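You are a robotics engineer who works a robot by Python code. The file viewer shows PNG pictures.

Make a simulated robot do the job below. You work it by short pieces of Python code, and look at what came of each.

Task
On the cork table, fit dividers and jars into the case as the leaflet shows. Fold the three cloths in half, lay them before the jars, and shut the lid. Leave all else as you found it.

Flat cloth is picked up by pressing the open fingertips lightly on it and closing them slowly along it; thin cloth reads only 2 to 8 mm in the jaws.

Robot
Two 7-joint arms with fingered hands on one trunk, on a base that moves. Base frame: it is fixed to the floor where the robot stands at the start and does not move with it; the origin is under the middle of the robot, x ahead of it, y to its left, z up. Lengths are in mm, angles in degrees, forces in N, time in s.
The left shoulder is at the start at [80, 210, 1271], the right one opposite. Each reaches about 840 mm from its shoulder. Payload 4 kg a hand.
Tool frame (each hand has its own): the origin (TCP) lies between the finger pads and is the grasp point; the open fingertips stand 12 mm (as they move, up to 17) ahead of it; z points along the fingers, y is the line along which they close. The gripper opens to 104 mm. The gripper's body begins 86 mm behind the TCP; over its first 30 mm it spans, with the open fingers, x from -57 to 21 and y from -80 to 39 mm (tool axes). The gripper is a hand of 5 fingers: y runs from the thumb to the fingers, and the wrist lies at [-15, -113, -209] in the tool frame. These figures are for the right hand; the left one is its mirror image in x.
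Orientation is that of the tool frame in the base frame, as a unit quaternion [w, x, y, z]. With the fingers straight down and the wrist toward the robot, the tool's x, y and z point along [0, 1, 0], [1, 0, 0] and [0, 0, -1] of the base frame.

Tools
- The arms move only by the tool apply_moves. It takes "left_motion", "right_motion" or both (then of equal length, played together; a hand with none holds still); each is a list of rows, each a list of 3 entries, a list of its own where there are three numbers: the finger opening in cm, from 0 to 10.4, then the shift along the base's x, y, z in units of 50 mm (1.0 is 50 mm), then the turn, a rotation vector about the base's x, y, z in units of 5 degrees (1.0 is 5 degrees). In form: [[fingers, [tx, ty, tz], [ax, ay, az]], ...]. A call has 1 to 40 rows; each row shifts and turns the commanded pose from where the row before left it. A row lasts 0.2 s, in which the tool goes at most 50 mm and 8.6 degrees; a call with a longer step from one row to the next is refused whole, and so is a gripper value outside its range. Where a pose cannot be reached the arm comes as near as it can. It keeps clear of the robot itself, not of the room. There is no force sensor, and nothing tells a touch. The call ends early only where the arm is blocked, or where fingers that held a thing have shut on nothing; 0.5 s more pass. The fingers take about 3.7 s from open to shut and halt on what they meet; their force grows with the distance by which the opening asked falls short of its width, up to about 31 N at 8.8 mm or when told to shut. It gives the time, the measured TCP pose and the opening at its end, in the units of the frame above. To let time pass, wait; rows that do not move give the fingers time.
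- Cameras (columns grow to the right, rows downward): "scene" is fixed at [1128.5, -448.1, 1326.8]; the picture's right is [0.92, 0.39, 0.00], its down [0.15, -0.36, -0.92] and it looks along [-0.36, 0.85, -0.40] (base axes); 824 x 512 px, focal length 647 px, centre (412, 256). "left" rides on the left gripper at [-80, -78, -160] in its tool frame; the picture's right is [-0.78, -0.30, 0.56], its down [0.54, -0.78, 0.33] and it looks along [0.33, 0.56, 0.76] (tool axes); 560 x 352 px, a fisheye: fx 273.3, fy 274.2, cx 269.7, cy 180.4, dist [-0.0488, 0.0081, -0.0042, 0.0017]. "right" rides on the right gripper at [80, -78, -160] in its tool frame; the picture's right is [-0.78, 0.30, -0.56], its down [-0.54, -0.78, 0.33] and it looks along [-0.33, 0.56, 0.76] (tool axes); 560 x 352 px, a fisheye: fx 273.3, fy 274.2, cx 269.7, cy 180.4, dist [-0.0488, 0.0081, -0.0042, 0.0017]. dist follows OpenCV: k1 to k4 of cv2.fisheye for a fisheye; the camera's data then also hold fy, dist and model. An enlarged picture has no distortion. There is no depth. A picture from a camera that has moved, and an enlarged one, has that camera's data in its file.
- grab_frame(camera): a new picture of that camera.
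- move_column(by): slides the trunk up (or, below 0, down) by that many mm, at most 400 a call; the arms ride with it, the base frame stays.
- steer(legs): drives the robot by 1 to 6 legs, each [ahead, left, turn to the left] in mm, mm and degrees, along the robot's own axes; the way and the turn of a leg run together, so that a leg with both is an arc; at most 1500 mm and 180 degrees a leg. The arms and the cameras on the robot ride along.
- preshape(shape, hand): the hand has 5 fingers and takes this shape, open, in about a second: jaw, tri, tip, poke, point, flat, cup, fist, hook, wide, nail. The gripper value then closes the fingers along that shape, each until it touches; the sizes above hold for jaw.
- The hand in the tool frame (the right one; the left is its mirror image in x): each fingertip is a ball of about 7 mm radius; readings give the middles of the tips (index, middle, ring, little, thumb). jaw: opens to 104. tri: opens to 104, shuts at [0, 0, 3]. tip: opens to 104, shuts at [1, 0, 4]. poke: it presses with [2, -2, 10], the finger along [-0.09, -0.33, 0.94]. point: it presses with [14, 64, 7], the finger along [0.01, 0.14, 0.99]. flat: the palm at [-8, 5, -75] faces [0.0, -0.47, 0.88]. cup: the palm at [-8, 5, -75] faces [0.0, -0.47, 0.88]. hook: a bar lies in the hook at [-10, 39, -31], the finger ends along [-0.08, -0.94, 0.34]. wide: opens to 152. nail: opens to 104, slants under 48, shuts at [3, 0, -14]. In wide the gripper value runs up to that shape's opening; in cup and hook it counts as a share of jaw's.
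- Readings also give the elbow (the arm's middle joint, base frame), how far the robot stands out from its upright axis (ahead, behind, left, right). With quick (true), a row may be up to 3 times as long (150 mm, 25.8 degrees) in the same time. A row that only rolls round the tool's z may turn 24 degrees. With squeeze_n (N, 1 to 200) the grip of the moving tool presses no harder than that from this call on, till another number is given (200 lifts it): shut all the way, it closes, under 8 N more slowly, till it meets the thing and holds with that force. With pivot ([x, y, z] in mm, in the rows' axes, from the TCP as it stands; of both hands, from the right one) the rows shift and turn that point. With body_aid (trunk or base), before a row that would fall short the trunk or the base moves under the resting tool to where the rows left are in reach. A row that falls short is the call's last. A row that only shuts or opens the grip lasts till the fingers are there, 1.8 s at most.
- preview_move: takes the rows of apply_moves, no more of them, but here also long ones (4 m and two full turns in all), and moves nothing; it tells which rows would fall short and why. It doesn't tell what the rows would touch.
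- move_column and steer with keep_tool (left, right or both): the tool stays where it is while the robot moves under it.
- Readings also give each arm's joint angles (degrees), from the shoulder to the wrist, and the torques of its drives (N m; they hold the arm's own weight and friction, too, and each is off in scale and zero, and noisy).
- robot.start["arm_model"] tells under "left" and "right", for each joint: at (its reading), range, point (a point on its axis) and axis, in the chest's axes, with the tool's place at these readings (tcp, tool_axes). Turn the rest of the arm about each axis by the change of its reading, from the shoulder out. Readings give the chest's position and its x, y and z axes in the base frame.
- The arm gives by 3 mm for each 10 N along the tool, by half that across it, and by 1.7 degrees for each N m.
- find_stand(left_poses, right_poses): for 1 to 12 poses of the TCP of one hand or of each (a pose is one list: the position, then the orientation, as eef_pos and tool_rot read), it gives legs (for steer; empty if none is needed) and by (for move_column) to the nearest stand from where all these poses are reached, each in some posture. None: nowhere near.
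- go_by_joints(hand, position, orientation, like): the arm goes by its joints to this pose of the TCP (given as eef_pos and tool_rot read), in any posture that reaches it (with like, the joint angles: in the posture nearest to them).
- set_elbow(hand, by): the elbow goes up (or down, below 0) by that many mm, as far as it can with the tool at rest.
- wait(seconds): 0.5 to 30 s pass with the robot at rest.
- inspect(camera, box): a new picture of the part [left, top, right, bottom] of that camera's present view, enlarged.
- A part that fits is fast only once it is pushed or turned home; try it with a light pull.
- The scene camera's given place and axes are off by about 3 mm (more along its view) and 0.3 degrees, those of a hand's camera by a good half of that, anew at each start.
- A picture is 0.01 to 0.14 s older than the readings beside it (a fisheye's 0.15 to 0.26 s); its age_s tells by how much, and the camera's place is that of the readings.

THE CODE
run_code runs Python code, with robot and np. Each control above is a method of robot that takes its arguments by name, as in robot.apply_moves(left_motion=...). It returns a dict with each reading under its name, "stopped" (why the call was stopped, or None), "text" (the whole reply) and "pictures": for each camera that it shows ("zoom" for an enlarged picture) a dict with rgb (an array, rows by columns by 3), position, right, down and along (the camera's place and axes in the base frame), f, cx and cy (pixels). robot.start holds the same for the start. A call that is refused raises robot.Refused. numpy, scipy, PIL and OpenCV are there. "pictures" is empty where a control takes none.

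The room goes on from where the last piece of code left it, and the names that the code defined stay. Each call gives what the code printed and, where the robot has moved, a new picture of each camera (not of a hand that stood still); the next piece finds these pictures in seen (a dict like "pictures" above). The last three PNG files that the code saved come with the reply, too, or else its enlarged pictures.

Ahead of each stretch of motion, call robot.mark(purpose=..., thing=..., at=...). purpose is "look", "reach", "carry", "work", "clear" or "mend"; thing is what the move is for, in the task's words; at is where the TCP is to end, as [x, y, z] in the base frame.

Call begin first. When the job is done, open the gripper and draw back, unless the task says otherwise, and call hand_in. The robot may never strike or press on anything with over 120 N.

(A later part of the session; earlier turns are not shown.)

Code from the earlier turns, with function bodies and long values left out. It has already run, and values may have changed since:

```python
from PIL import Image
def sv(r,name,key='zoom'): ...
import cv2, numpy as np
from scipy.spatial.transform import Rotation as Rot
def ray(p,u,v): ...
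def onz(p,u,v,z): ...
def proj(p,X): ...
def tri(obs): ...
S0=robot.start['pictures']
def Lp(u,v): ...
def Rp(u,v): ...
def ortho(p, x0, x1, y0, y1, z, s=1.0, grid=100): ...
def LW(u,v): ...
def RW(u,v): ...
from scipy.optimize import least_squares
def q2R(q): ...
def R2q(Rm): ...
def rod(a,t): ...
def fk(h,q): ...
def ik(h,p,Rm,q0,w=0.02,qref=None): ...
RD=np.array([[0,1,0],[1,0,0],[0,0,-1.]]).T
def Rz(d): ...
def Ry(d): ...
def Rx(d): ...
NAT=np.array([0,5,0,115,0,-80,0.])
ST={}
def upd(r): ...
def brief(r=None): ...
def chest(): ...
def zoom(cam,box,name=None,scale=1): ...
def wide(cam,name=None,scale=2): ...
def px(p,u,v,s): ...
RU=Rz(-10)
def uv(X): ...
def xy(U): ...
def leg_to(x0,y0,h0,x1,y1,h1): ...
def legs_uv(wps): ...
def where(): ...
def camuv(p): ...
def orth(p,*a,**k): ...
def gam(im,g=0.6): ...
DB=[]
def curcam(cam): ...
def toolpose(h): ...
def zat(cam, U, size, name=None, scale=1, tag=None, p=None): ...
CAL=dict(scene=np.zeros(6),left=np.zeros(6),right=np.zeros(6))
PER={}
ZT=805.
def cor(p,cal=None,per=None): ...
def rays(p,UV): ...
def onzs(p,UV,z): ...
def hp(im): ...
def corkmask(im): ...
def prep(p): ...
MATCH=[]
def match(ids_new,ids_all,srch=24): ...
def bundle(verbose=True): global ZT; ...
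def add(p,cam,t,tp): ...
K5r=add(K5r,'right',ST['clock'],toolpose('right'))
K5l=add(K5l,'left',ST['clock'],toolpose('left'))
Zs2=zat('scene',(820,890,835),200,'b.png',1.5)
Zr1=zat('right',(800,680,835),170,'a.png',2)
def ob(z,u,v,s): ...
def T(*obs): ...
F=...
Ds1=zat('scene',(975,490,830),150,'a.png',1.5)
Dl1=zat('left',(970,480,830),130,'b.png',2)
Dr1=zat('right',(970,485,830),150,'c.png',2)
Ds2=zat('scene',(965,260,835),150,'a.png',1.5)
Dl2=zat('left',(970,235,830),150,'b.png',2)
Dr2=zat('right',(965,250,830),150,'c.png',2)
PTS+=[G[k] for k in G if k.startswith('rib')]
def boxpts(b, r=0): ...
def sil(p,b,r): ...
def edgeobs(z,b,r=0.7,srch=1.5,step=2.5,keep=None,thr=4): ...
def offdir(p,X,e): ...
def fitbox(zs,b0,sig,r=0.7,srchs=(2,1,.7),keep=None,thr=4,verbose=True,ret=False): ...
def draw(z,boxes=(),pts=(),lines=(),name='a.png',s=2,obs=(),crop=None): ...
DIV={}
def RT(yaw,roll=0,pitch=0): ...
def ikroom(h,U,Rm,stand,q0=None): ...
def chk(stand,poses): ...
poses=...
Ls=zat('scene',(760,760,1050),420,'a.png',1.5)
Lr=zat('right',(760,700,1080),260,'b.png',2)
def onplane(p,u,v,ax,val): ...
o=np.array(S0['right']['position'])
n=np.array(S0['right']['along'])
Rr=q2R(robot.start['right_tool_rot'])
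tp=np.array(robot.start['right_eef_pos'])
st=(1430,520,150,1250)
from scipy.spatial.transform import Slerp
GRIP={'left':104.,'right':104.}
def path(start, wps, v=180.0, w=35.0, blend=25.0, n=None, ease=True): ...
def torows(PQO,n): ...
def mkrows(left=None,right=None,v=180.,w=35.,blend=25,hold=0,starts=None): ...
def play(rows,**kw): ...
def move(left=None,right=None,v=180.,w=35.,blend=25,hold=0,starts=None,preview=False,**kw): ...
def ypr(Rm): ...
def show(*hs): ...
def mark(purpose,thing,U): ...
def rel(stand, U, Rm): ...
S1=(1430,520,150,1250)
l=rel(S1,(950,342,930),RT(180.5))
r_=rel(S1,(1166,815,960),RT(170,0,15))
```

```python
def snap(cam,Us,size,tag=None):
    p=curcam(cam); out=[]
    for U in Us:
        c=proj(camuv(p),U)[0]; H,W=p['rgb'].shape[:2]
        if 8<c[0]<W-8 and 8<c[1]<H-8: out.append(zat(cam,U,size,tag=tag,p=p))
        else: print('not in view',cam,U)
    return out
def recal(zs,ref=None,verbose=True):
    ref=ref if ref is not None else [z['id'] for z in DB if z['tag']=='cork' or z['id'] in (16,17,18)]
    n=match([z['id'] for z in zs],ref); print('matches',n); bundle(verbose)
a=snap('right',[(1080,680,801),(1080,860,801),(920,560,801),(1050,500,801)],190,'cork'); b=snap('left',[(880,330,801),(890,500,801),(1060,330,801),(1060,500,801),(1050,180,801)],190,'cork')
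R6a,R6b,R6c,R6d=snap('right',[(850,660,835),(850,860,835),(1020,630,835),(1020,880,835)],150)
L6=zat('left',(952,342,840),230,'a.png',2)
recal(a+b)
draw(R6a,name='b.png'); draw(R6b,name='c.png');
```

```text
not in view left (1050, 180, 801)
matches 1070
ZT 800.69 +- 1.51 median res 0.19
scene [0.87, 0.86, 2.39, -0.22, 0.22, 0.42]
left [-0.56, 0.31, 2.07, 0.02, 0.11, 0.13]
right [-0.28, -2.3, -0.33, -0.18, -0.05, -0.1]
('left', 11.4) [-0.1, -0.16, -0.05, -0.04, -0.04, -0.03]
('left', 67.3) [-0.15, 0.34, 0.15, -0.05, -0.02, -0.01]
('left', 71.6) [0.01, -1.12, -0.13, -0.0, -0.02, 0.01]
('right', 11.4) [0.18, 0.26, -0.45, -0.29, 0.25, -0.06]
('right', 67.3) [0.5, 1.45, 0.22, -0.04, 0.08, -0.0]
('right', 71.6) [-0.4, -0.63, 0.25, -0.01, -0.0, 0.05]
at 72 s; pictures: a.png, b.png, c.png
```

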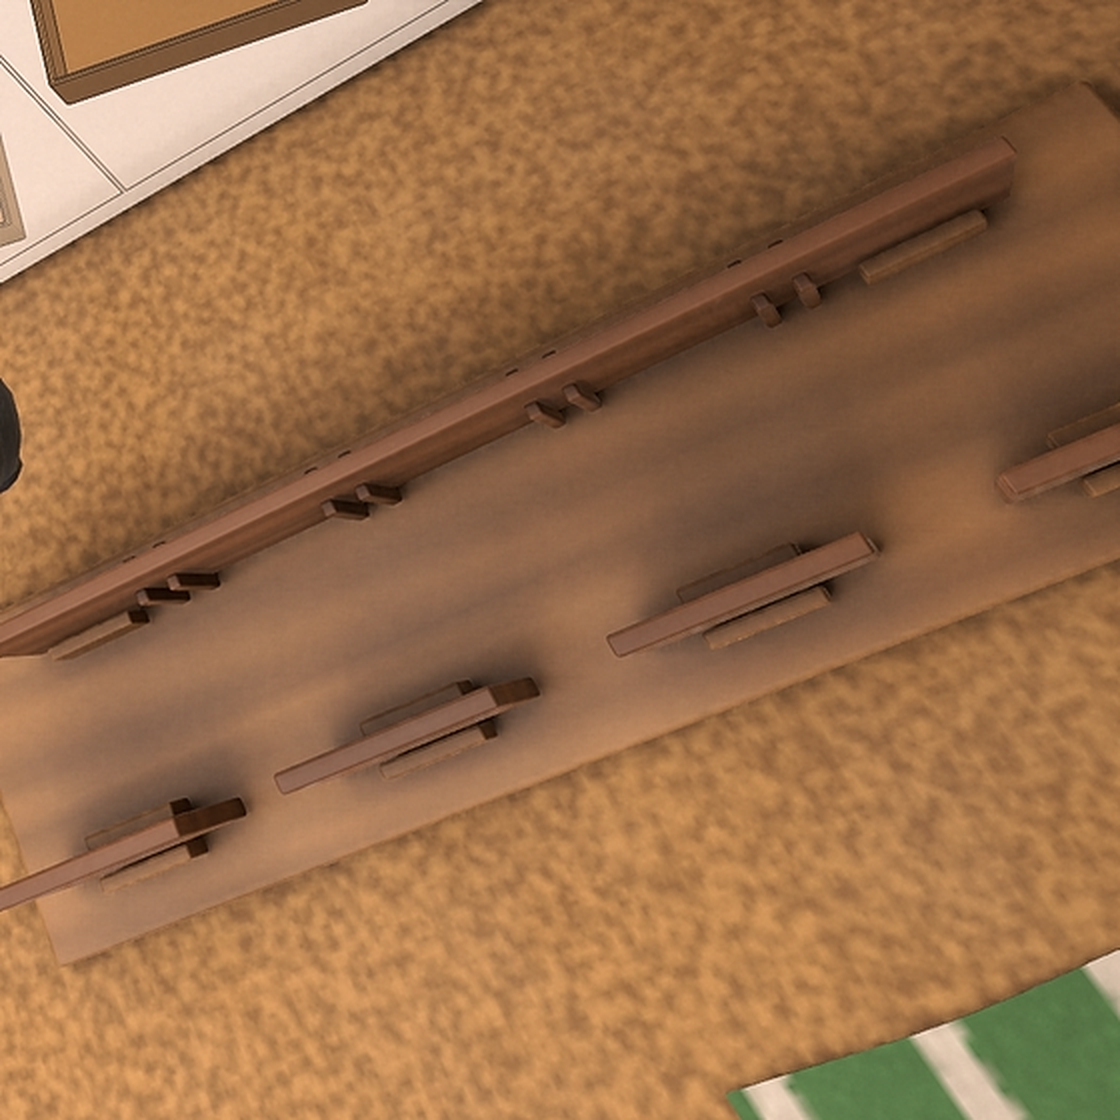

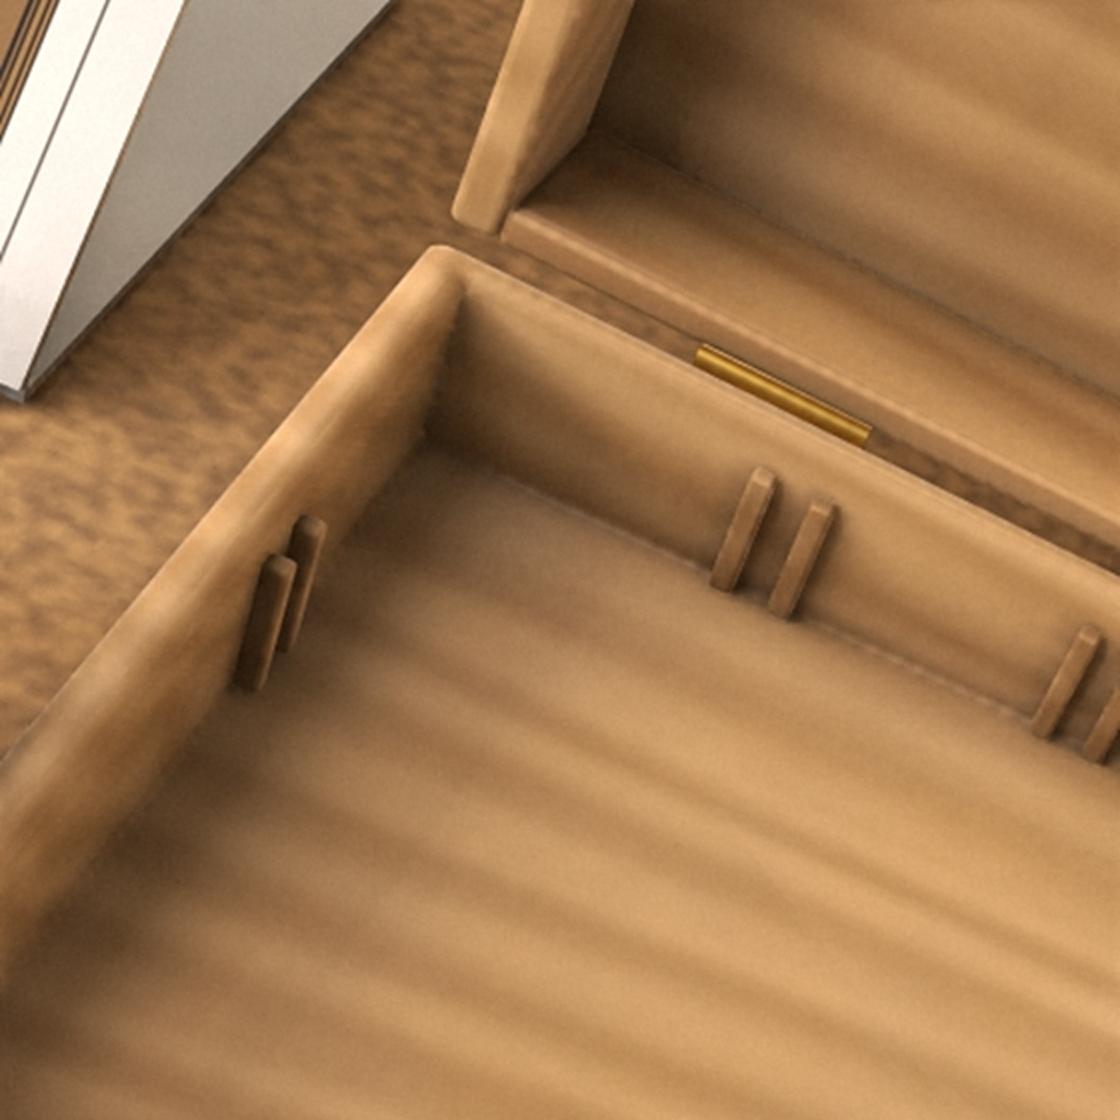

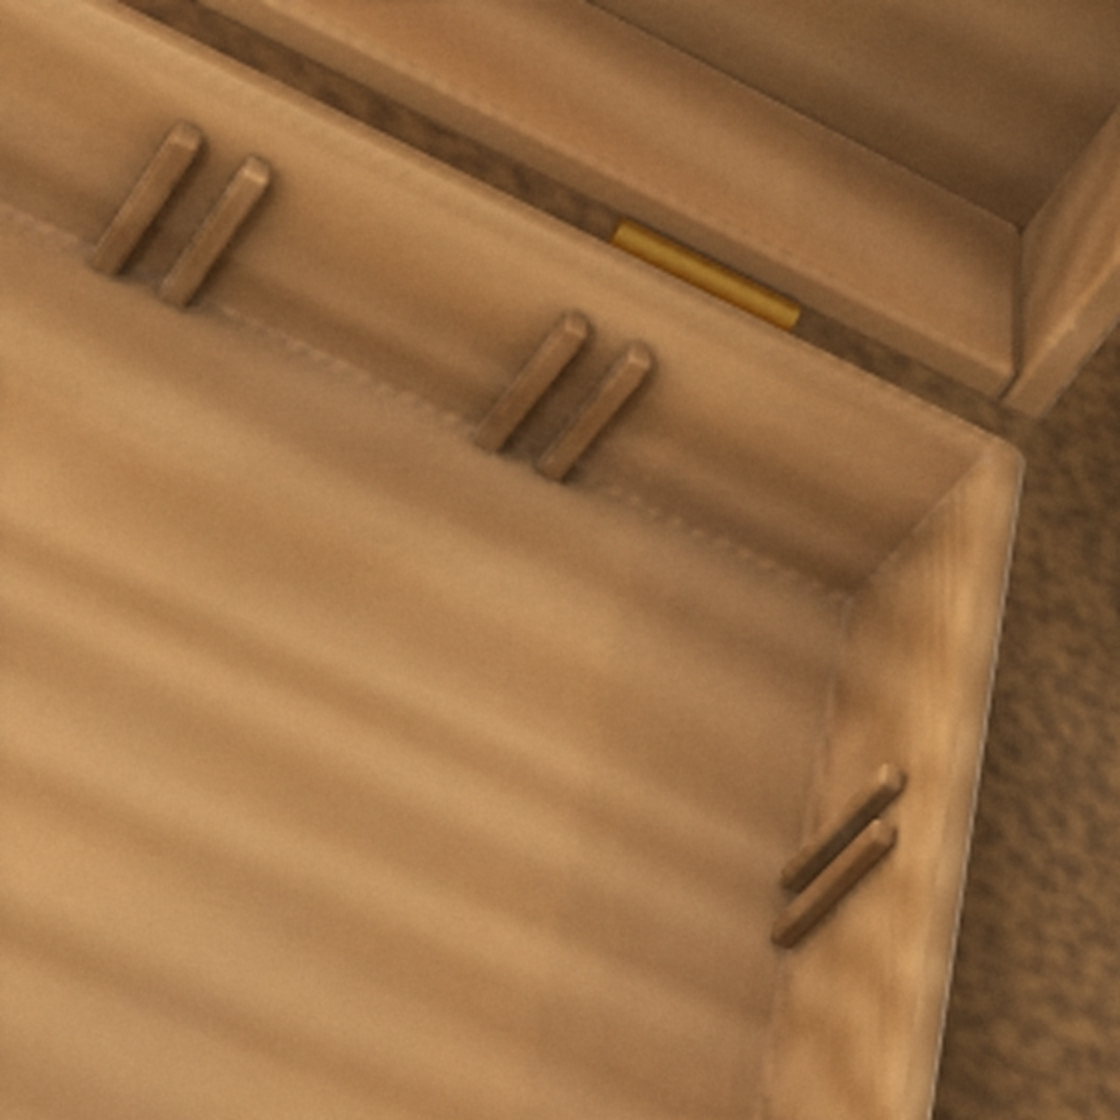

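```python
STANDS=[0,60,70]   # clock times at which the base had moved
def sidx(t): return int(np.searchsorted(STANDS,t,side='right')-1)
SOFF={}
def cor(p,cal=None,per=None,so=None):
    cal=cal or CAL; per=PER if per is None else per; so=SOFF if so is None else so
    q=dict(p); c=cal[p['cam']]
    A=np.stack([p['right'],p['down'],p['along']],1)
    pos=p['position']+A@c[:3]; A=A@Rot.from_rotvec(np.radians(c[3:])).as_matrix()
    if p['cam']!='scene':
        e=per.get((p['cam'],p['t']))
        if e is not None:
            dR=Rot.from_rotvec(np.radians(e[3:])).as_matrix(); t0=p['tp'][0]
            pos=t0+dR@(pos-t0)+e[:3]; A=dR@A
        s=so.get(sidx(p['t']))
        if s is not None:
            dR=Rot.from_rotvec(np.radians(s[3:])).as_matrix(); t0=np.array([1100,500,900.]); pos=t0+dR@(pos-t0)+s[:3]; A=dR@A
    q['position']=pos; q['right'],q['down'],q['along']=A.T
    return q
def bundle(verbose=True,only=None):
    global ZT
    ids=sorted({i for m in MATCH for i in m[:2]}|{o[0] for P in PTS for o in P})
    keys=sorted({(DB[i]['cam'],DB[i]['t']) for i in ids if DB[i]['cam']!='scene'},key=lambda k:k[1]); sk=sorted({sidx(k[1]) for k in keys})
    nk=len(keys)
    def un(x): return dict(scene=x[1:7],left=x[7:13],right=x[13:19]),{k:x[19+6*n:25+6*n] for n,k in enumerate(keys)},{k:x[19+6*nk+6*n:25+6*nk+6*n] for n,k in enumerate(sk)}
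    sig=np.concatenate([[3,3,5,.3,.3,.3],[1.7,1.7,2.5,.18,.18,.18]*2,[.5,.5,.5,.08,.08,.08]*nk,[1.2,1.2,.3,.05,.05,.08]*len(sk)])
    def f(x,data=False):
        cal,per,so=un(x); C={i:cor(DB[i],cal,per,so) for i in ids}; out=[]
        for i,j,a,b in MATCH: out.append(((onzs(C[i],a,x[0])-onzs(C[j],b,x[0]))[:,:2]/0.3/max(1,(len(a)/8)**.5)).ravel())
        for P in PTS:
            obs=[(C[i],u,v) for i,u,v in P]; X,_=tri(obs)
            for p,u,v in obs: out.append((proj(p,X)[0]-[u,v])*np.linalg.norm(X-p['position'])/p['f']/0.4)
        return np.concatenate(out+([] if data else [x[1:]/sig]))
    x0=np.concatenate([[ZT],CAL['scene'],CAL['left'],CAL['right']]+[PER.get(k,np.zeros(6)) for k in keys]+[SOFF.get(k,np.zeros(6)) for k in sk])
    s=least_squares(f,x0,loss='soft_l1',x_scale=np.concatenate([[1],sig]),max_nfev=8)
    cal,per,so=un(s.x); CAL.update(cal); PER.update(per); SOFF.update(so); ZT=float(s.x[0])
    if verbose:
        cov=np.sqrt(np.diag(np.linalg.inv(s.jac.T@s.jac)))
        print('ZT',round(ZT,2),'+-',round(cov[0],2),'median res',np.median(np.abs(f(s.x,True))).round(2))
        for k in CAL: print(k,CAL[k].round(2).tolist())
        for k in keys[-6:]: print(k,PER[k].round(2).tolist())
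        for k in sk: print('stand',k,SOFF[k].round(2).tolist())
F['r1a'].append(ob(R6a,765,477,2)); F['r1b'].append(ob(R6a,823,509,2)); F['r2a'].append(ob(R6a,1089,636,2))
F['r3a'].append(ob(R6b,185,136,2)); F['r3b'].append(ob(R6b,256,171,2)); F['r4a'].append(ob(R6b,574,326,2)); F['r4b'].append(ob(R6b,639,357,2))
F['RRa']=[ob(Zs2,911,324,1.5),ob(R6b,891,779,2)]; F['RRb']=[ob(Zs2,979,338,1.5),ob(R6b,882,833,2)]
F['LRa']=[ob(Zr1,84,617,2),ob(R6a,311,525,2)]; F['LRb']=[ob(Zr1,57,668,2),ob(R6a,281,565,2)]
F['floorBR'].append(ob(R6b,850,600,2)); F['lidin'].append(ob(R6b,1020,230,2))
PTS+=[F['RRa'],F['RRb']]
mark('reach','long divider',(950,342,930))
upd(robot.move_column(by=-191)); show()
b=snap('left',[(880,330,801),(890,450,801),(990,420,801)],160,'cork'); a=snap('right',[(1080,680,801),(920,560,801),(1050,500,801)],190,'cork')
recal(a+b)
FX={k:T(*o)[0] for k,o in F.items()}
for k,o in F.items(): print(k,*T(*o))
```

```text
t 74.5 stopped None base [1424.8  525.   149.6] chest z 1250.1
  left [947.5 344.8 930.7] yaw,roll,pitch [179.9   0.    0.2] open 40.3 q [ 18  -4  27 128  10 -88 -11] elbow [1291  384  952]
  right [1166.5  816.   960.6] yaw,roll,pitch [169.8   0.2  15.1] open 103.7 q [ -6 -17  -1 136  11 -68 -13] elbow [1562  700  969]
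matches 765
ZT 800.74 +- 1.49 median res 0.19
scene [1.04, 1.04, 2.66, -0.23, 0.22, 0.41]
left [-0.34, 0.01, 2.17, 0.0, 0.08, 0.16]
right [-0.22, -2.37, 0.08, -0.19, -0.07, -0.1]
('right', 67.3) [0.5, 1.33, 0.23, -0.05, 0.08, 0.01]
('left', 67.3) [-0.15, 0.3, 0.06, -0.02, -0.02, -0.01]
('right', 71.6) [0.01, -1.13, 0.32, -0.01, -0.03, 0.07]
('left', 71.6) [0.47, -1.4, -0.3, 0.01, -0.07, 0.02]
('right', 74.5) [-0.4, 0.62, -0.12, 0.01, 0.02, -0.04]
('left', 74.5) [-0.48, 0.26, 0.23, -0.07, 0.03, -0.02]
stand 0 [0.12, -0.06, 0.0, -0.01, -0.0, 0.0]
stand 1 [0.22, -0.13, -0.01, 0.01, 0.0, 0.0]
stand 2 [-0.38, 0.15, 0.01, 0.0, 0.02, -0.0]
r1a [810.78 663.96 839.87] [0.1, 0.3, 0.2]
r1b [810.78 674.68 839.82] [0.4, 0.2, 0.5]
r2a [810.72 724.63 840.14] [0.4, 0.2, 0.3]
r2b [810.37 735.42 840.08] [0.2, 0.2]
r3a [810.24 785.35 840.23] [0.4, 0.2, 0.3]
r3b [810.16 796.07 840.11] [0.5, 0.2, 0.3]
r4a [809.76 846.53 839.71] [0.6, 0.4, 0.3]
r4b [809.62 856.96 839.89] [0.5, 0.2, 0.4]
floorBR [807.76 909.47 809.76] [0.1, 0.6, 0.5]
h1 [799.6  646.91 850.19] [0.1, 0.1]
h2 [798.41 846.09 850.56] [0.2, 0.2]
topFL [1045.17  606.42  848.36] [0.0, 0.0]
inFL [1039.35  612.7   849.67] [0.2, 0.2]
topBL [802.45 604.38 848.44] [0.4, 0.4]
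topBR [802.86 913.78 851.08] [0.3, 0.3]
lidin [756.82 909.31 852.35] [0.1, 0.5, 0.5]
RRa [866.01 908.75 839.69] [0.3, 0.3]
RRb [876.63 908.68 839.87] [0.2, 0.2]
LRa [870.04 613.93 842.06] [0.0, 0.0]
LRb [879.75 613.96 841.11] [0.0, 0.0]
at 75 s; pictures: scene, right, left, 122_zoom.png, 123_zoom.png, 124_zoom.png
```

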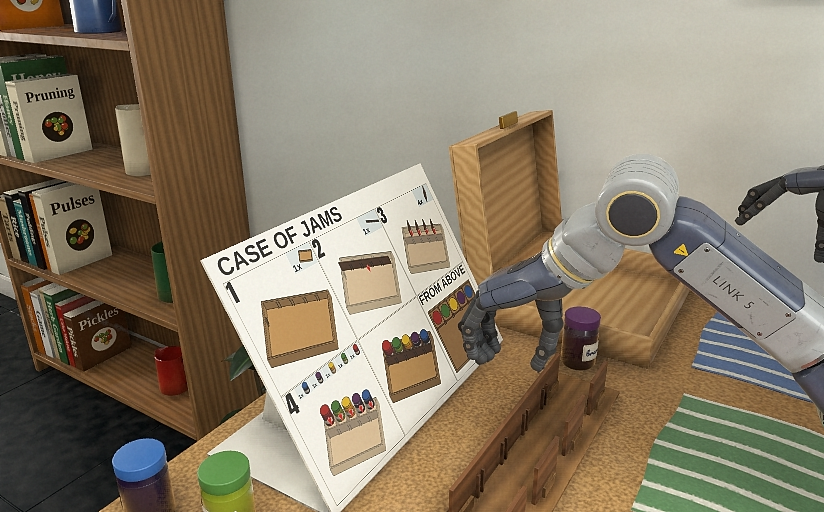

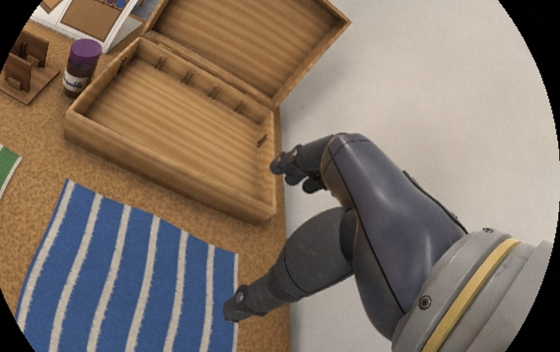

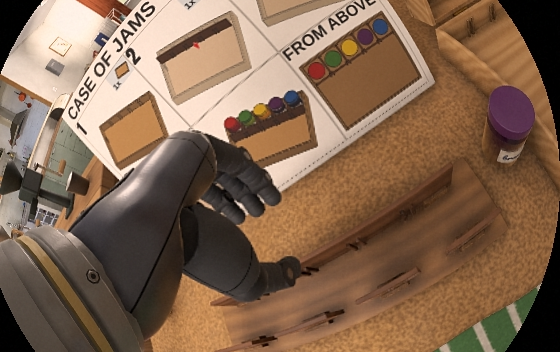

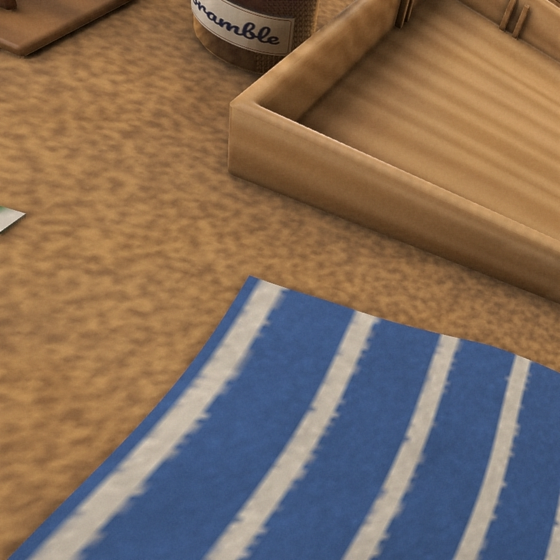

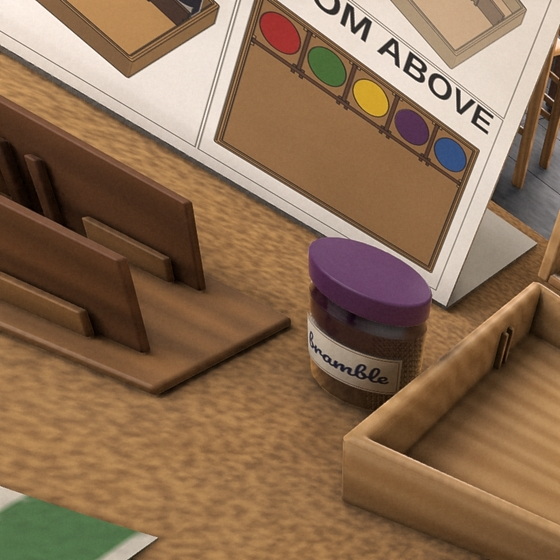

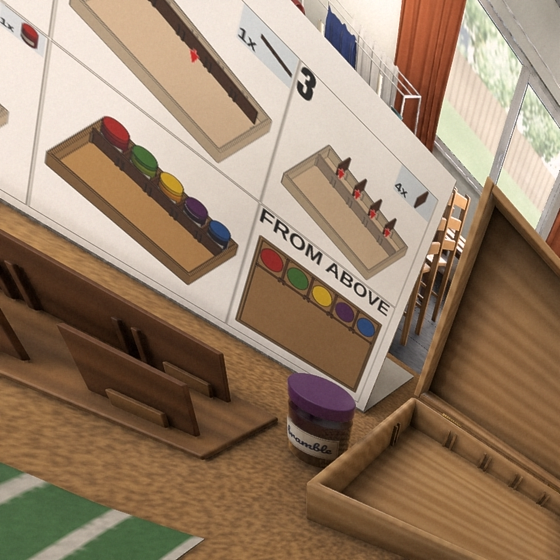

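```python
def tips(h):
    p,Rm=toolpose(h); return p+np.array(ST[h+'_fingertips'])@Rm.T
def drawtips(z,h,name,s=2,r=7,boxes=()):
    im=draw(z,boxes,name=None,s=s); p=cor(z)
    for X in tips(h):
        q=(proj(p,X)[0]+.5)*s-.5; rr=r*p['f']/((X-p['position'])@p['along'])*s
        cv2.circle(im,(int(q[0]*16),int(q[1]*16)),int(rr*16),(0,255,0),1,cv2.LINE_AA,4)
    Image.fromarray(im).save(name)
dv=[Ds1,Ds2,Dl1,Dl2,Dr1,Dr2,K5l,K5r]
for n in DIV:
    b0=DIV[n].copy(); b0[0]+=.6; b0[1]+=.5; b0[2]=831.5; b0[6]=4.85; b0[8]=50
    DIV[n]=fitbox(dv,b0,[2,2,2,.05,2,1,0,1,0])
print(ST['left_fingertips'])
z1=zat('scene',(955,335,945),150); z2=zat('left',(950,335,935),110)
drawtips(z1,'left','a.png',1.5); drawtips(z2,'left','b.png',2,boxes=[DIV['L']])
```

```text
fit [950.95, 342.19, 831.52, -0.0, 0.1, 0.42, 4.85, 297.61, 50.0] n 1002 mad 0.07
fit [1011.87, 207.87, 831.65, 0.02, -0.06, 0.45, 4.85, 59.97, 50.0] n 293 mad 0.05
fit [1011.19, 297.75, 831.56, -0.01, 0.02, 0.35, 4.85, 60.1, 50.0] n 322 mad 0.07
fit [1010.54, 387.69, 831.67, -0.01, 0.15, 0.58, 4.85, 59.91, 50.0] n 244 mad 0.11
fit [1009.83, 477.41, 831.56, -0.05, -0.04, 0.3, 4.85, 59.97, 50.0] n 333 mad 0.09
[[-5.9, 27.3, 3.5], [10.3, 26.4, 4.7], [26.9, 28.4, -0.3], [43.4, 30.9, -12.3], [-0.4, -29.1, 3.5]]
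at 75 s; pictures: a.png, b.png
```

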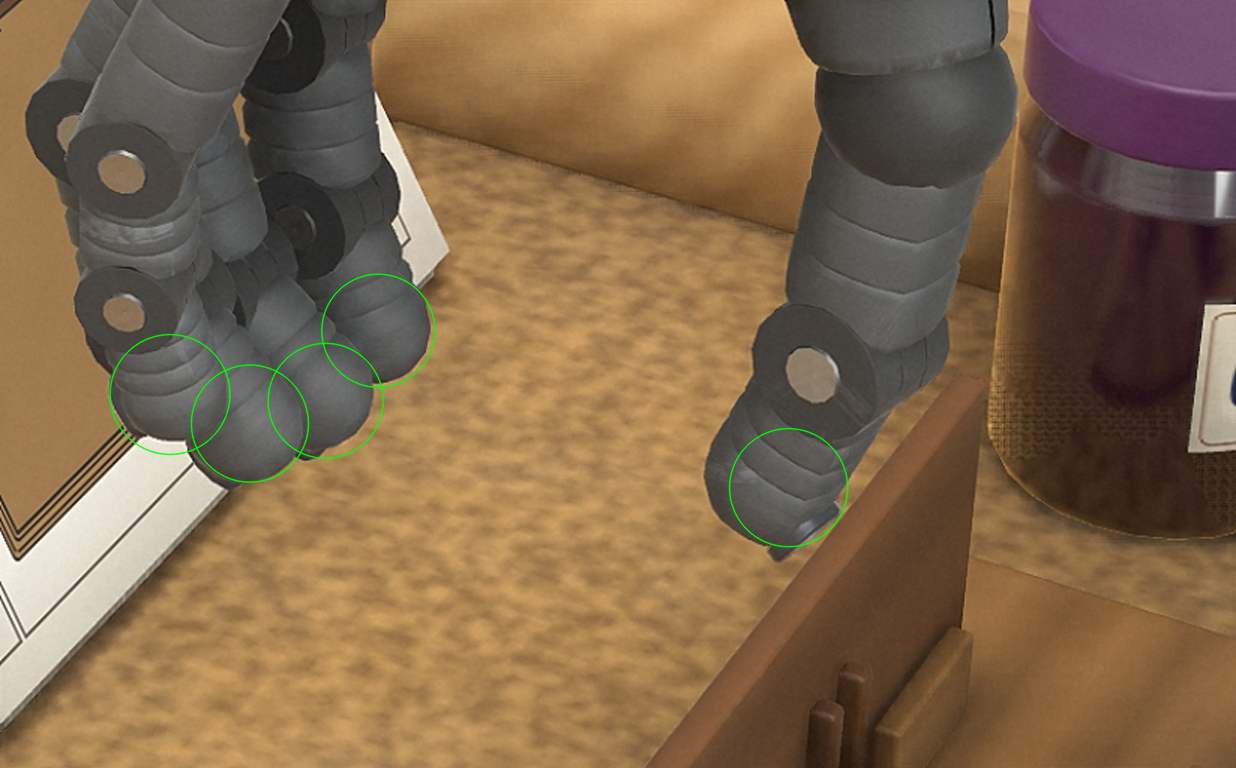

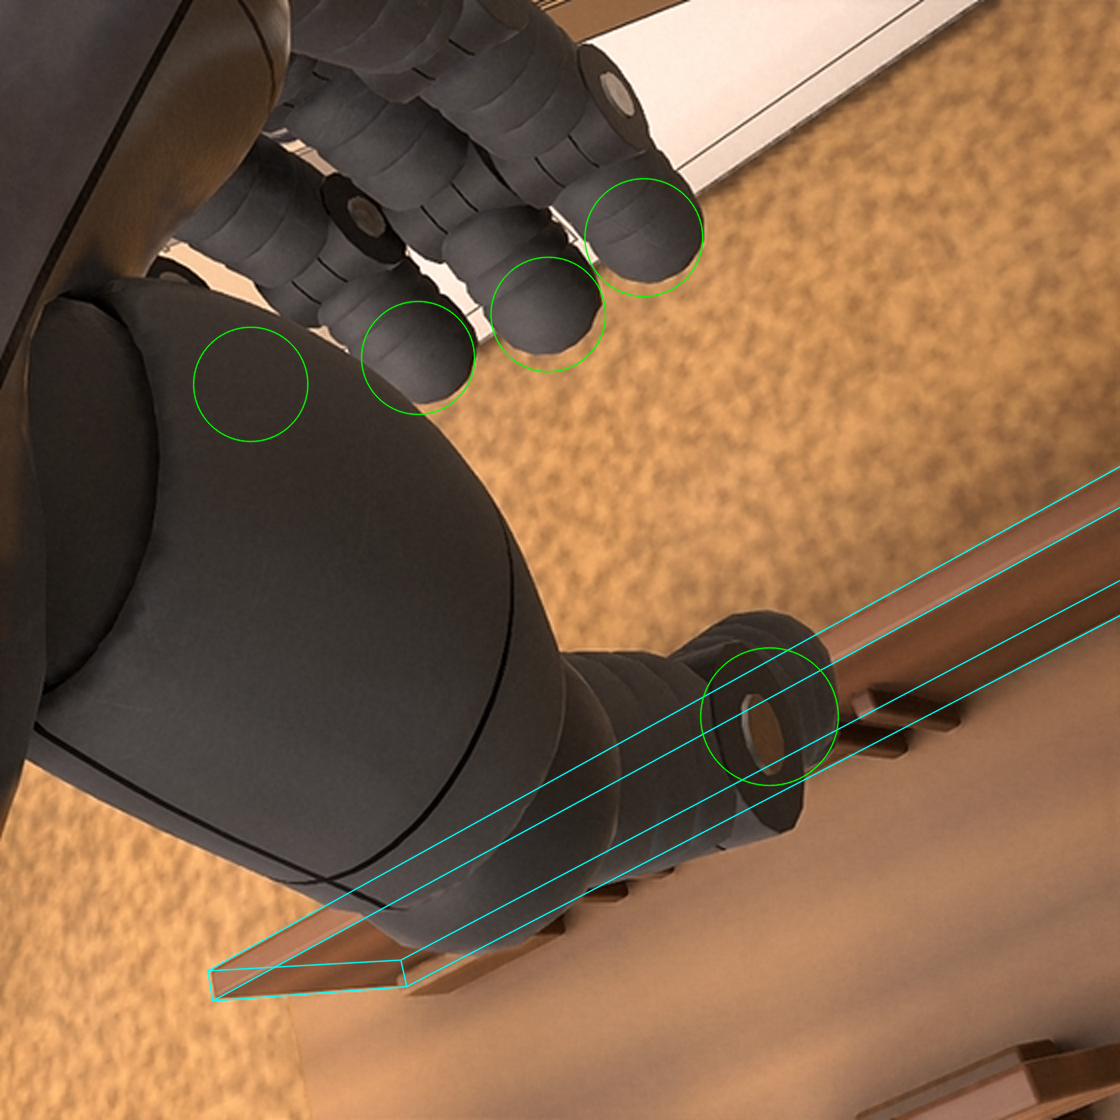

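```python
OFF={'left':np.array([-0.9,0.4,0.2]),'right':np.array([-0.8,0.7,-0.1])}   # true minus told
def grip(h,o,n=1,**kw):
    r=robot.apply_moves(**{h+'_motion':[[o/10,[0,0,0],[0,0,0]]]*n},**kw); upd(r); GRIP[h]=o; return r
g=np.array([950.95,342.2,850.])-OFF['left']
mark('reach','long divider',g)
move(left=[(g+[0,0,30],RT(180.4),28),(g,None,24,70)],v=140,hold=1); show('left')
if np.linalg.norm(toolpose('left')[0]-g)<2:
    grip('left',0,2); show('left'); print(ST['left_fingertips'])
z1=zat('scene',(955,335,850),150,'a.png',1.5); z2=zat('left',(950,345,850),130,'b.png',2)
```

```text
t 77.1 stopped None base [1424.8  525.   149.6] chest z 1250.0
  left [951.  341.7 848.7] yaw,roll,pitch [180.3   0.2  -0. ] open 23.9 q [ 18 -15  24 118  12 -68  -9] elbow [1348  370  966]
t 78.8 stopped None base [1424.8  525.   149.6] chest z 1250.0
  left [950.6 341.1 849.3] yaw,roll,pitch [180.2   0.1   0.1] open 0.0 q [ 18 -15  24 118  12 -68  -9] elbow [1348  370  966]
[[-5.7, 4.5, 4.1], [9.6, 6.1, 3.3], [28.3, 5.1, 1.3], [43.7, 3.0, -12.0], [-0.3, -7.8, 2.2]]
at 79 s; pictures: scene, left, a.png, b.png
```

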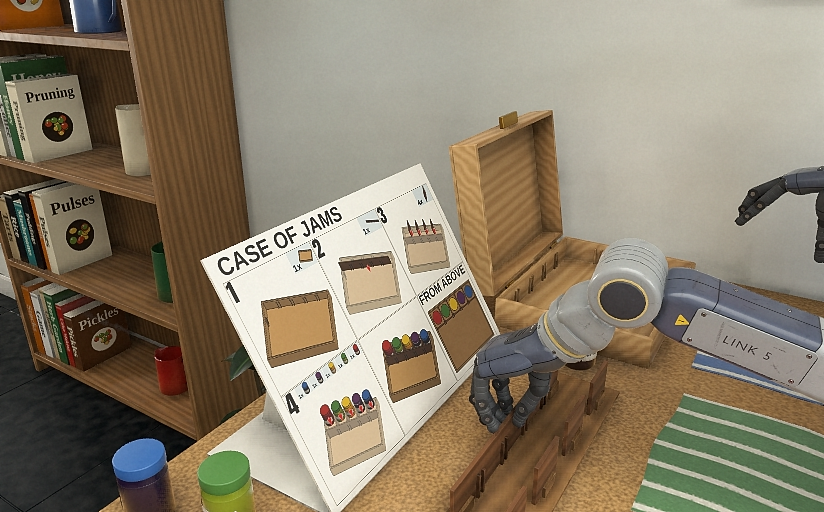

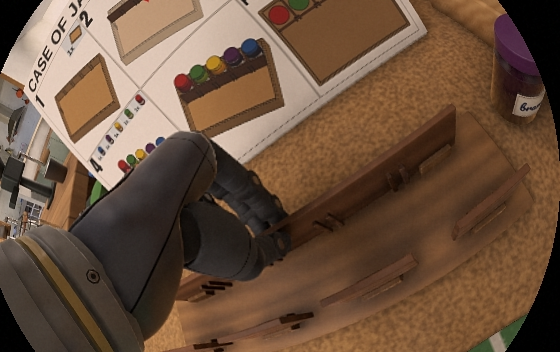

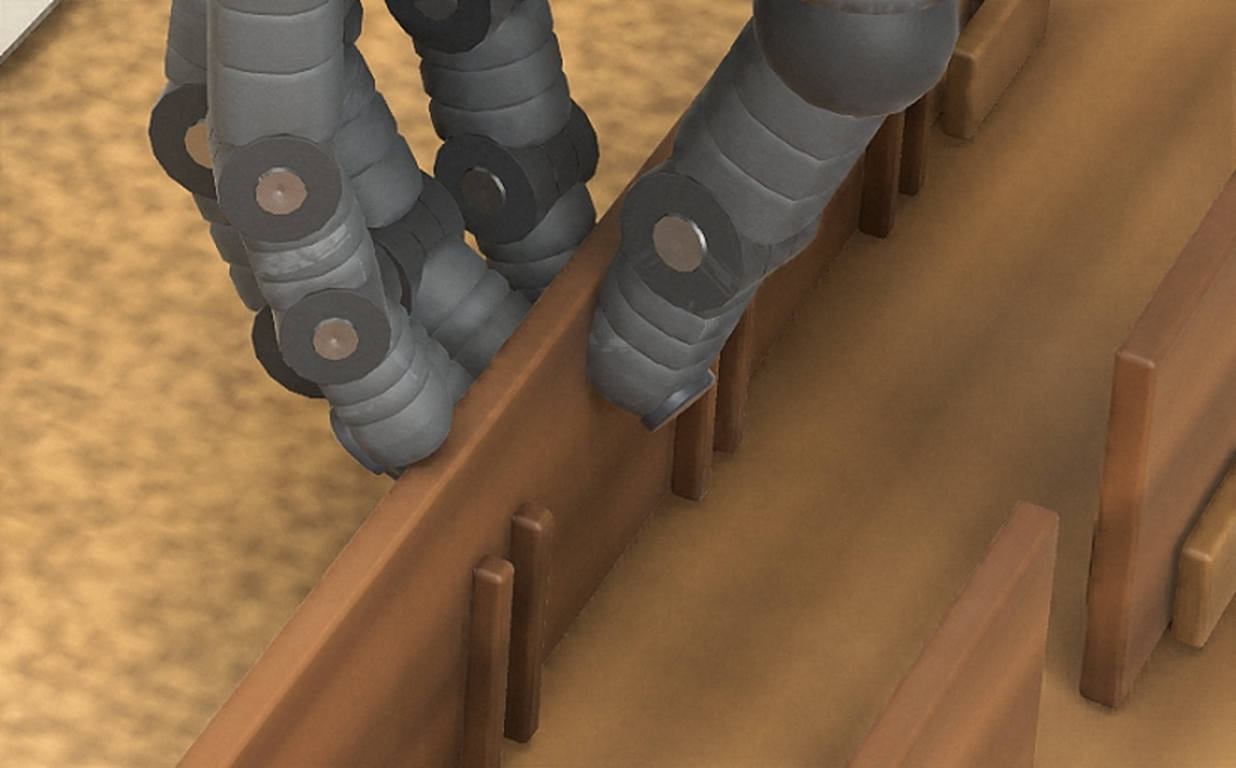

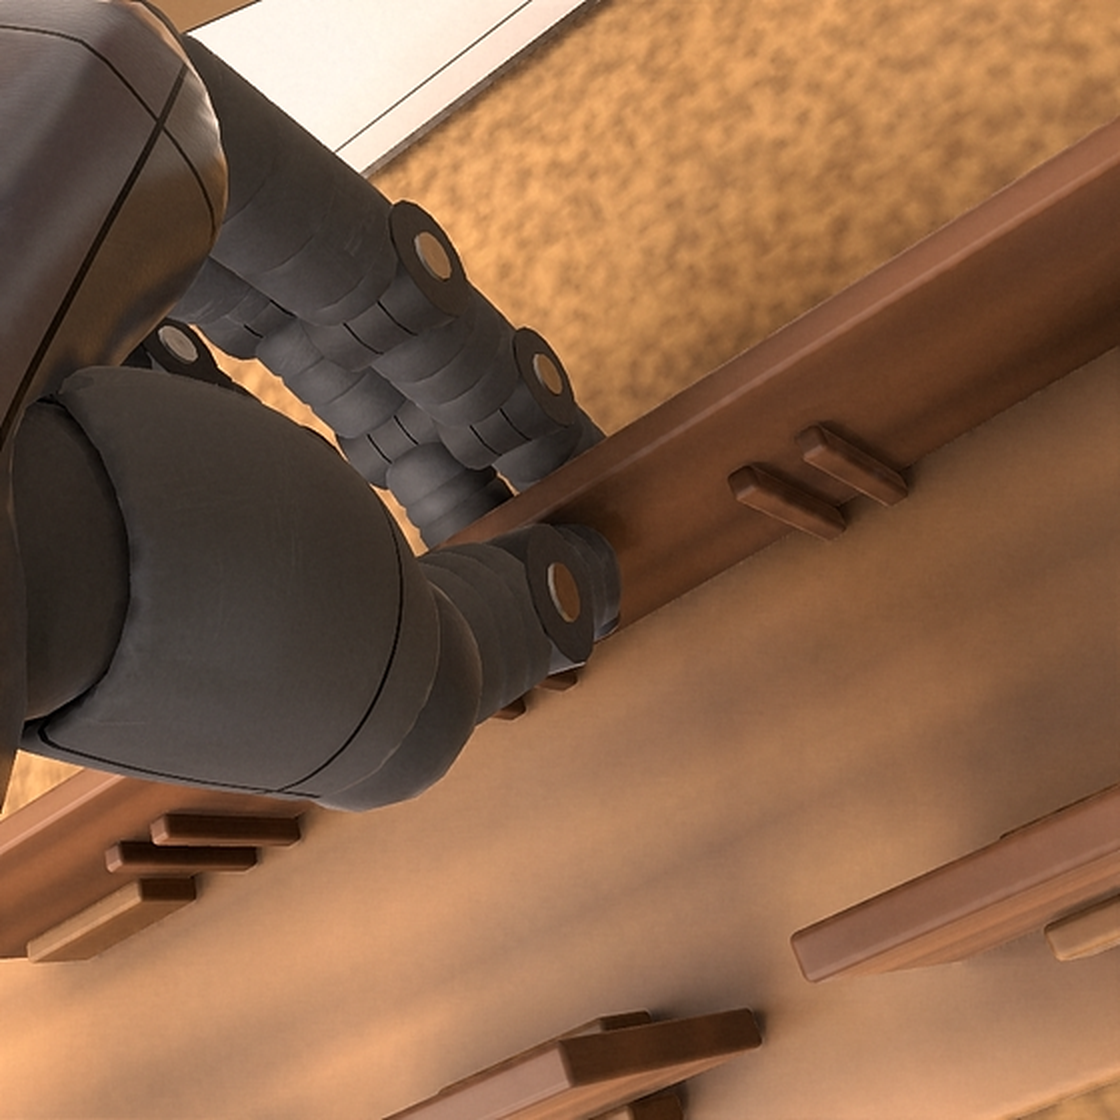

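```python
mark('carry','long divider',(873,761,905))
p,Rm=toolpose('left')
move(left=[(p+[0,0,20],None,None,50),(p+[0,0,80],None,None,120)],hold=2); show('left'); print(ST['left_fingertips'])
p2,_=toolpose('left')
zs=snap('scene',[p2+[0,-130,-20],p2+[0,130,-20]],170); zl=snap('left',[p2+[0,-120,-20],p2+[0,0,-20],p2+[0,110,-20]],110)
b0=DIV['L'].copy(); b0[:3]+=p2-p
draw(zs[0],[b0],name='a.png',s=1.5); draw(zs[1],[b0],name='b.png',s=1.5); draw(zl[-1],[b0],name='c.png');
```

```text
t 80.5 stopped None base [1424.9  525.   149.6] chest z 1250.0
  left [951.1 341.4 928.9] yaw,roll,pitch [180.3   0.1   0.1] open 0.0 q [ 19  -5  27 129  11 -88 -11] elbow [1295  383  953]
[[-7.3, 6.4, 4.8], [10.4, 4.9, 3.4], [27.8, 2.9, -0.8], [41.7, 0.8, -12.8], [-0.7, -7.6, 1.7]]
at 81 s; pictures: scene, left, a.png, b.png, c.png
```

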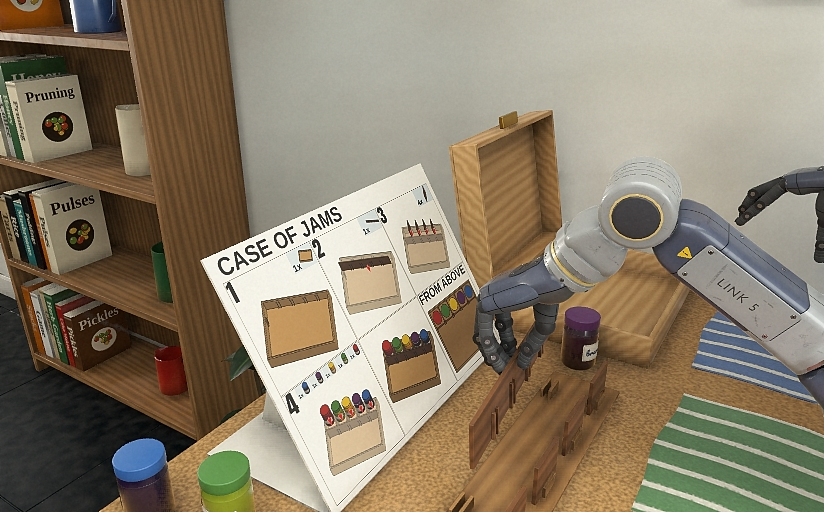

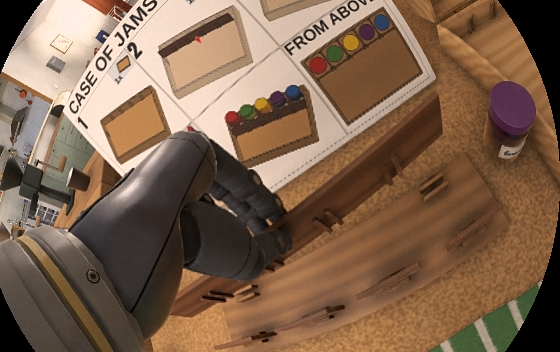

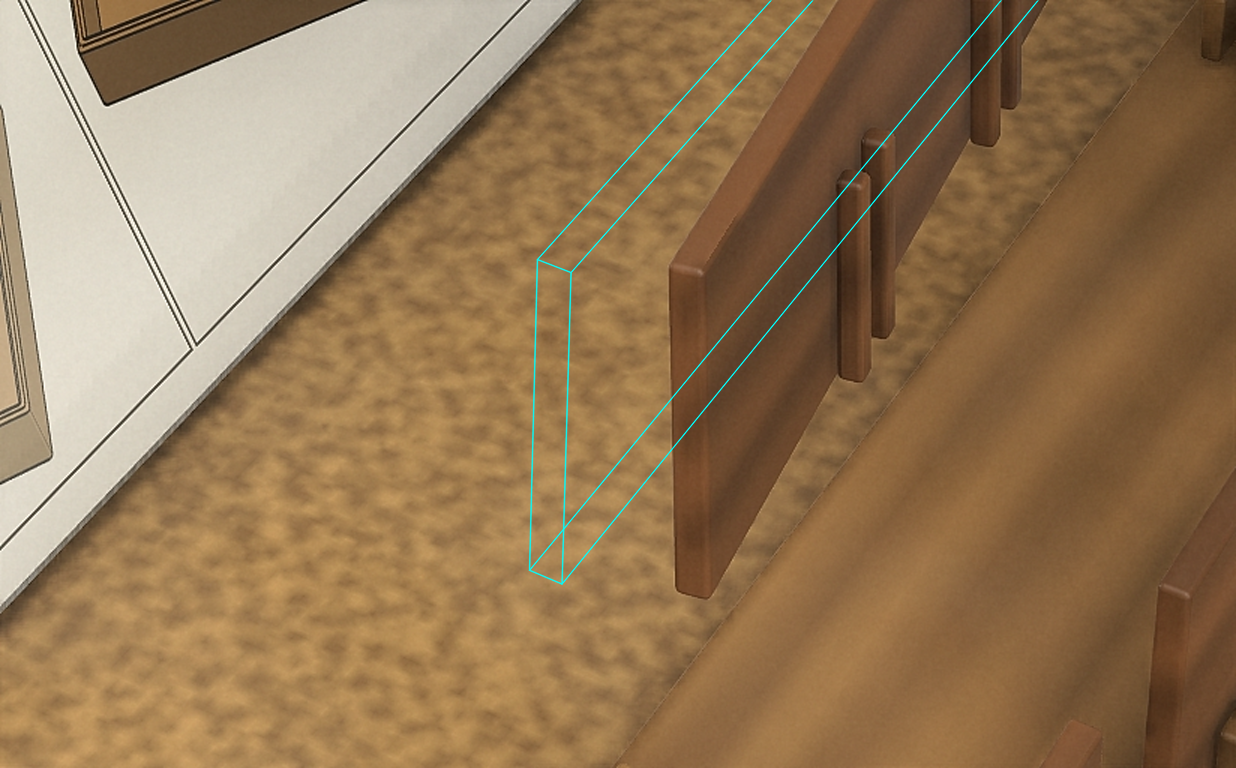

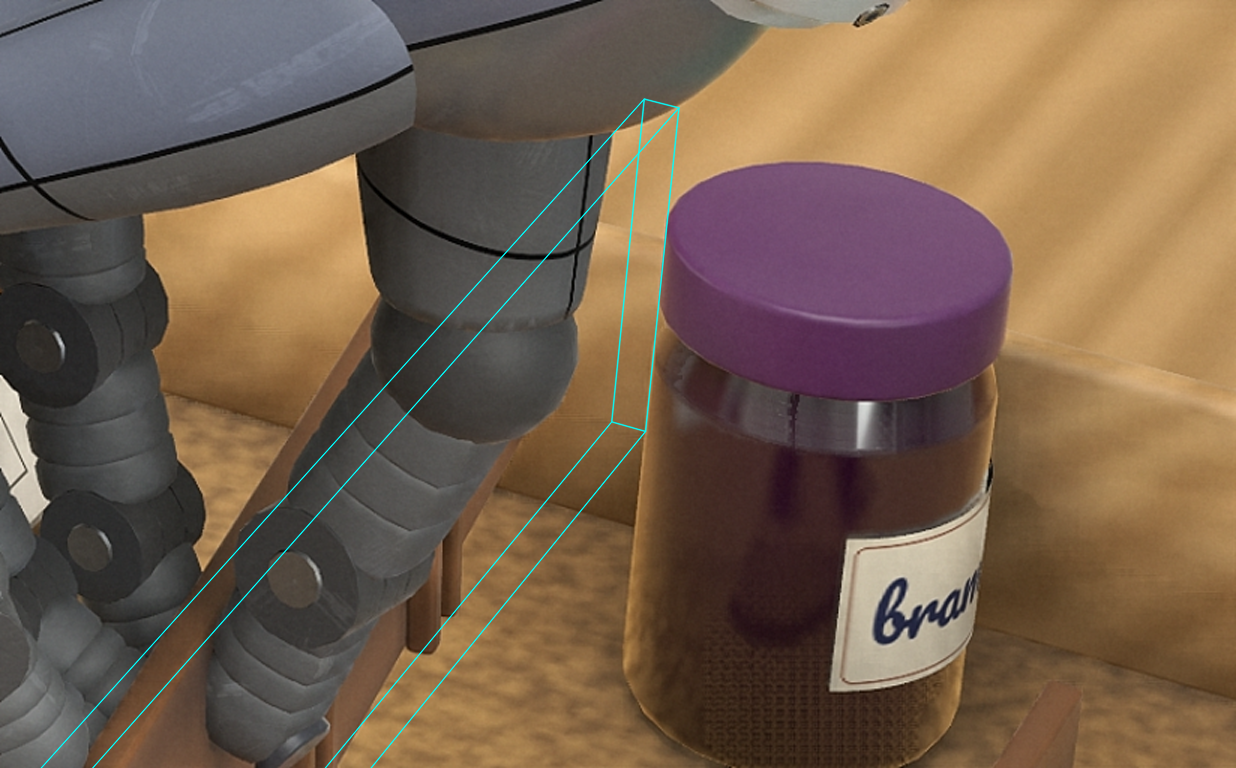

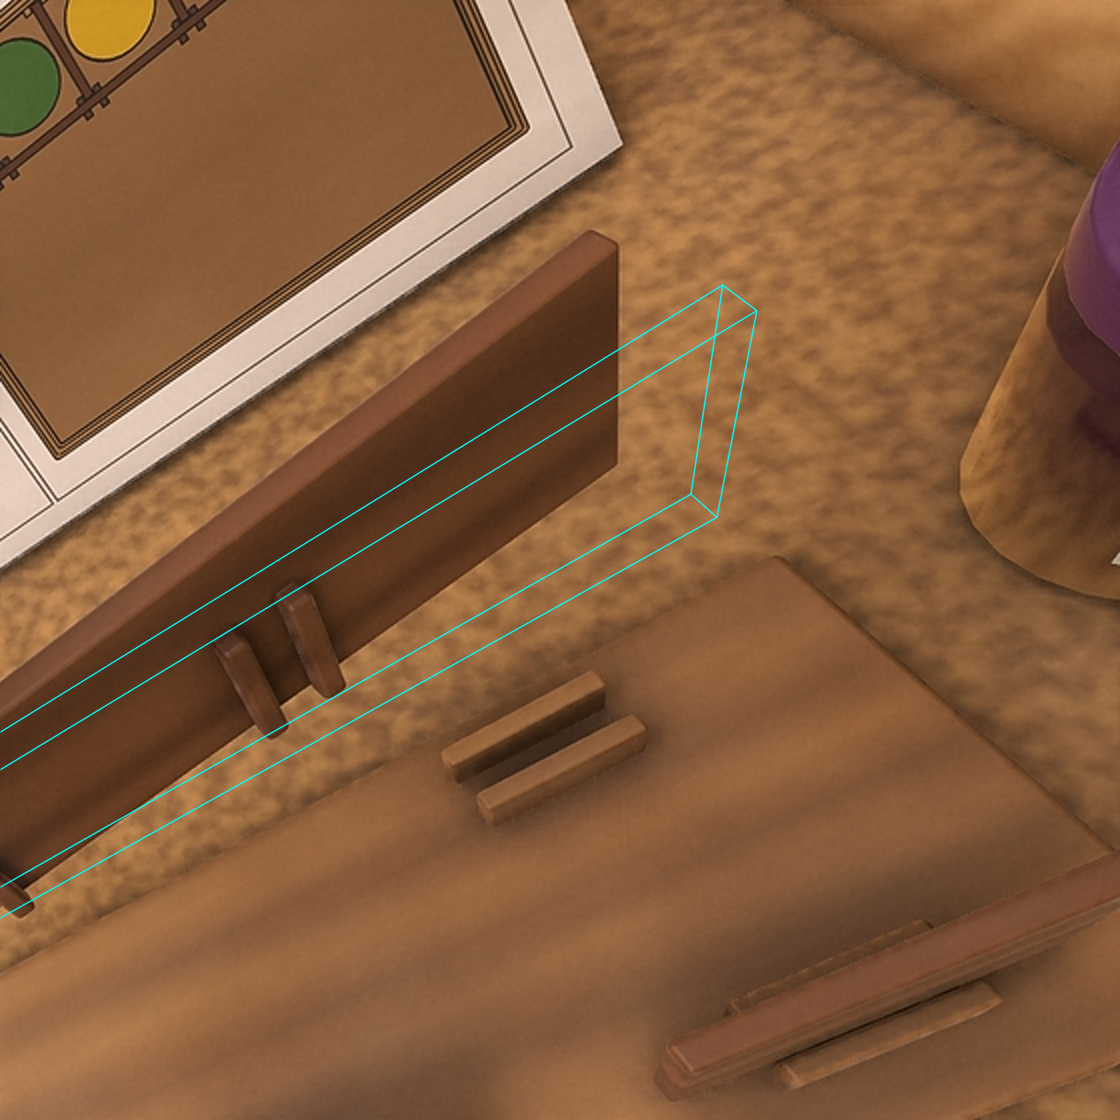

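```python
def fitcorners(b0,obs,sig=(20,20,20,10,10,15)):
    # obs: (ob, local sign vector)
    b0=np.array(b0,float)
    def f(x):
        Rm=Rot.from_rotvec(np.radians(x[3:6])).as_matrix(); out=[]
        for (i,u,v),sg in obs:
            p=cor(DB[i]); X=x[:3]+Rm@(np.array(sg)*b0[6:9]/2); out+=list((proj(p,X)[0]-[u,v])*np.linalg.norm(X-p['position'])/p['f']/0.5)
        return np.r_[out,(x-b0[:6])/sig]
    s=least_squares(f,b0[:6]); return np.r_[s.x,b0[6:9]]
b1=fitcorners(b0,[(ob(zs[0],687,269,1.5),(0,-1,1)),(ob(zs[0],693,596,1.5),(0,-1,-1)),(ob(zl[-1],605,236,2),(0,1,1)),(ob(zl[-1],618,464,2),(1,1,-1))]); print(b1)
PER[('left',ST['clock'])]=PER[('left',74.5)].copy()
bL,O,e=fitbox(zs+zl,b1,[2,2,2,2,2,2,0,0,0],ret=True)
def inhand(b,h,off=None):
    p,Rm=toolpose(h); p=p+(OFF[h] if off is None else off)
    return Rm.T@(b[:3]-p),Rm.T@Rot.from_rotvec(np.radians(b[3:6])).as_matrix()
def toolfor(ih,c,Rb,h):
    Rm=Rb@ih[1].T; return np.array(c)-Rm@ih[0]-OFF[h],Rm
def boxat(ih,h,size):
    p,Rm=toolpose(h); return np.r_[p+OFF[h]+Rm@ih[0],np.degrees(Rot.from_matrix(Rm@ih[1]).as_rotvec()),size]
IH=inhand(bL,'left'); print(IH[0])
draw(zs[0],[bL],name='a.png',s=1.5,obs=O); draw(zl[0],[bL],name='b.png',obs=O); draw(zl[-1],[bL],name='c.png',obs=O);
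# case model
rb=np.array([FX[k] for k in ('r1a','r1b','r2a','r2b','r3a','r3b','r4a','r4b')]); ZR=rb[:,2].mean(); print('rib z',ZR,np.polyfit(rb[:,1],rb[:,0],1),rb[:,1].reshape(4,2).mean(1),rb.mean(0))
for k in ('LRa','LRb','RRa','RRb'): print(k,[onz(cor(DB[i]),u,v,ZR) for i,u,v in F[k]])
```

```text
[950.82 343.89 908.95  -2.32  -3.79   7.94   4.85 297.61  50.  ]
fit [953.14, 341.2, 914.19, -1.57, -2.89, 7.47, 4.85, 297.61, 50.0] n 398 mad 0.08
[ 0.64 -2.99 14.9 ]
rib z 839.9818717544092 [ -0.01 814.83] [669.32 730.03 790.71 851.75] [810.3  760.45 839.98]
LRa [array([868.25, 614.21, 839.98]), array([868.14, 613.44, 839.98])]
LRb [array([878.77, 614.12, 839.98]), array([878.79, 613.7 , 839.98])]
RRa [array([865.82, 908.62, 839.98]), array([866.7 , 908.51, 839.98])]
RRb [array([876.48, 908.73, 839.98]), array([876.98, 908.56, 839.98])]
at 81 s; pictures: a.png, b.png, c.png
```

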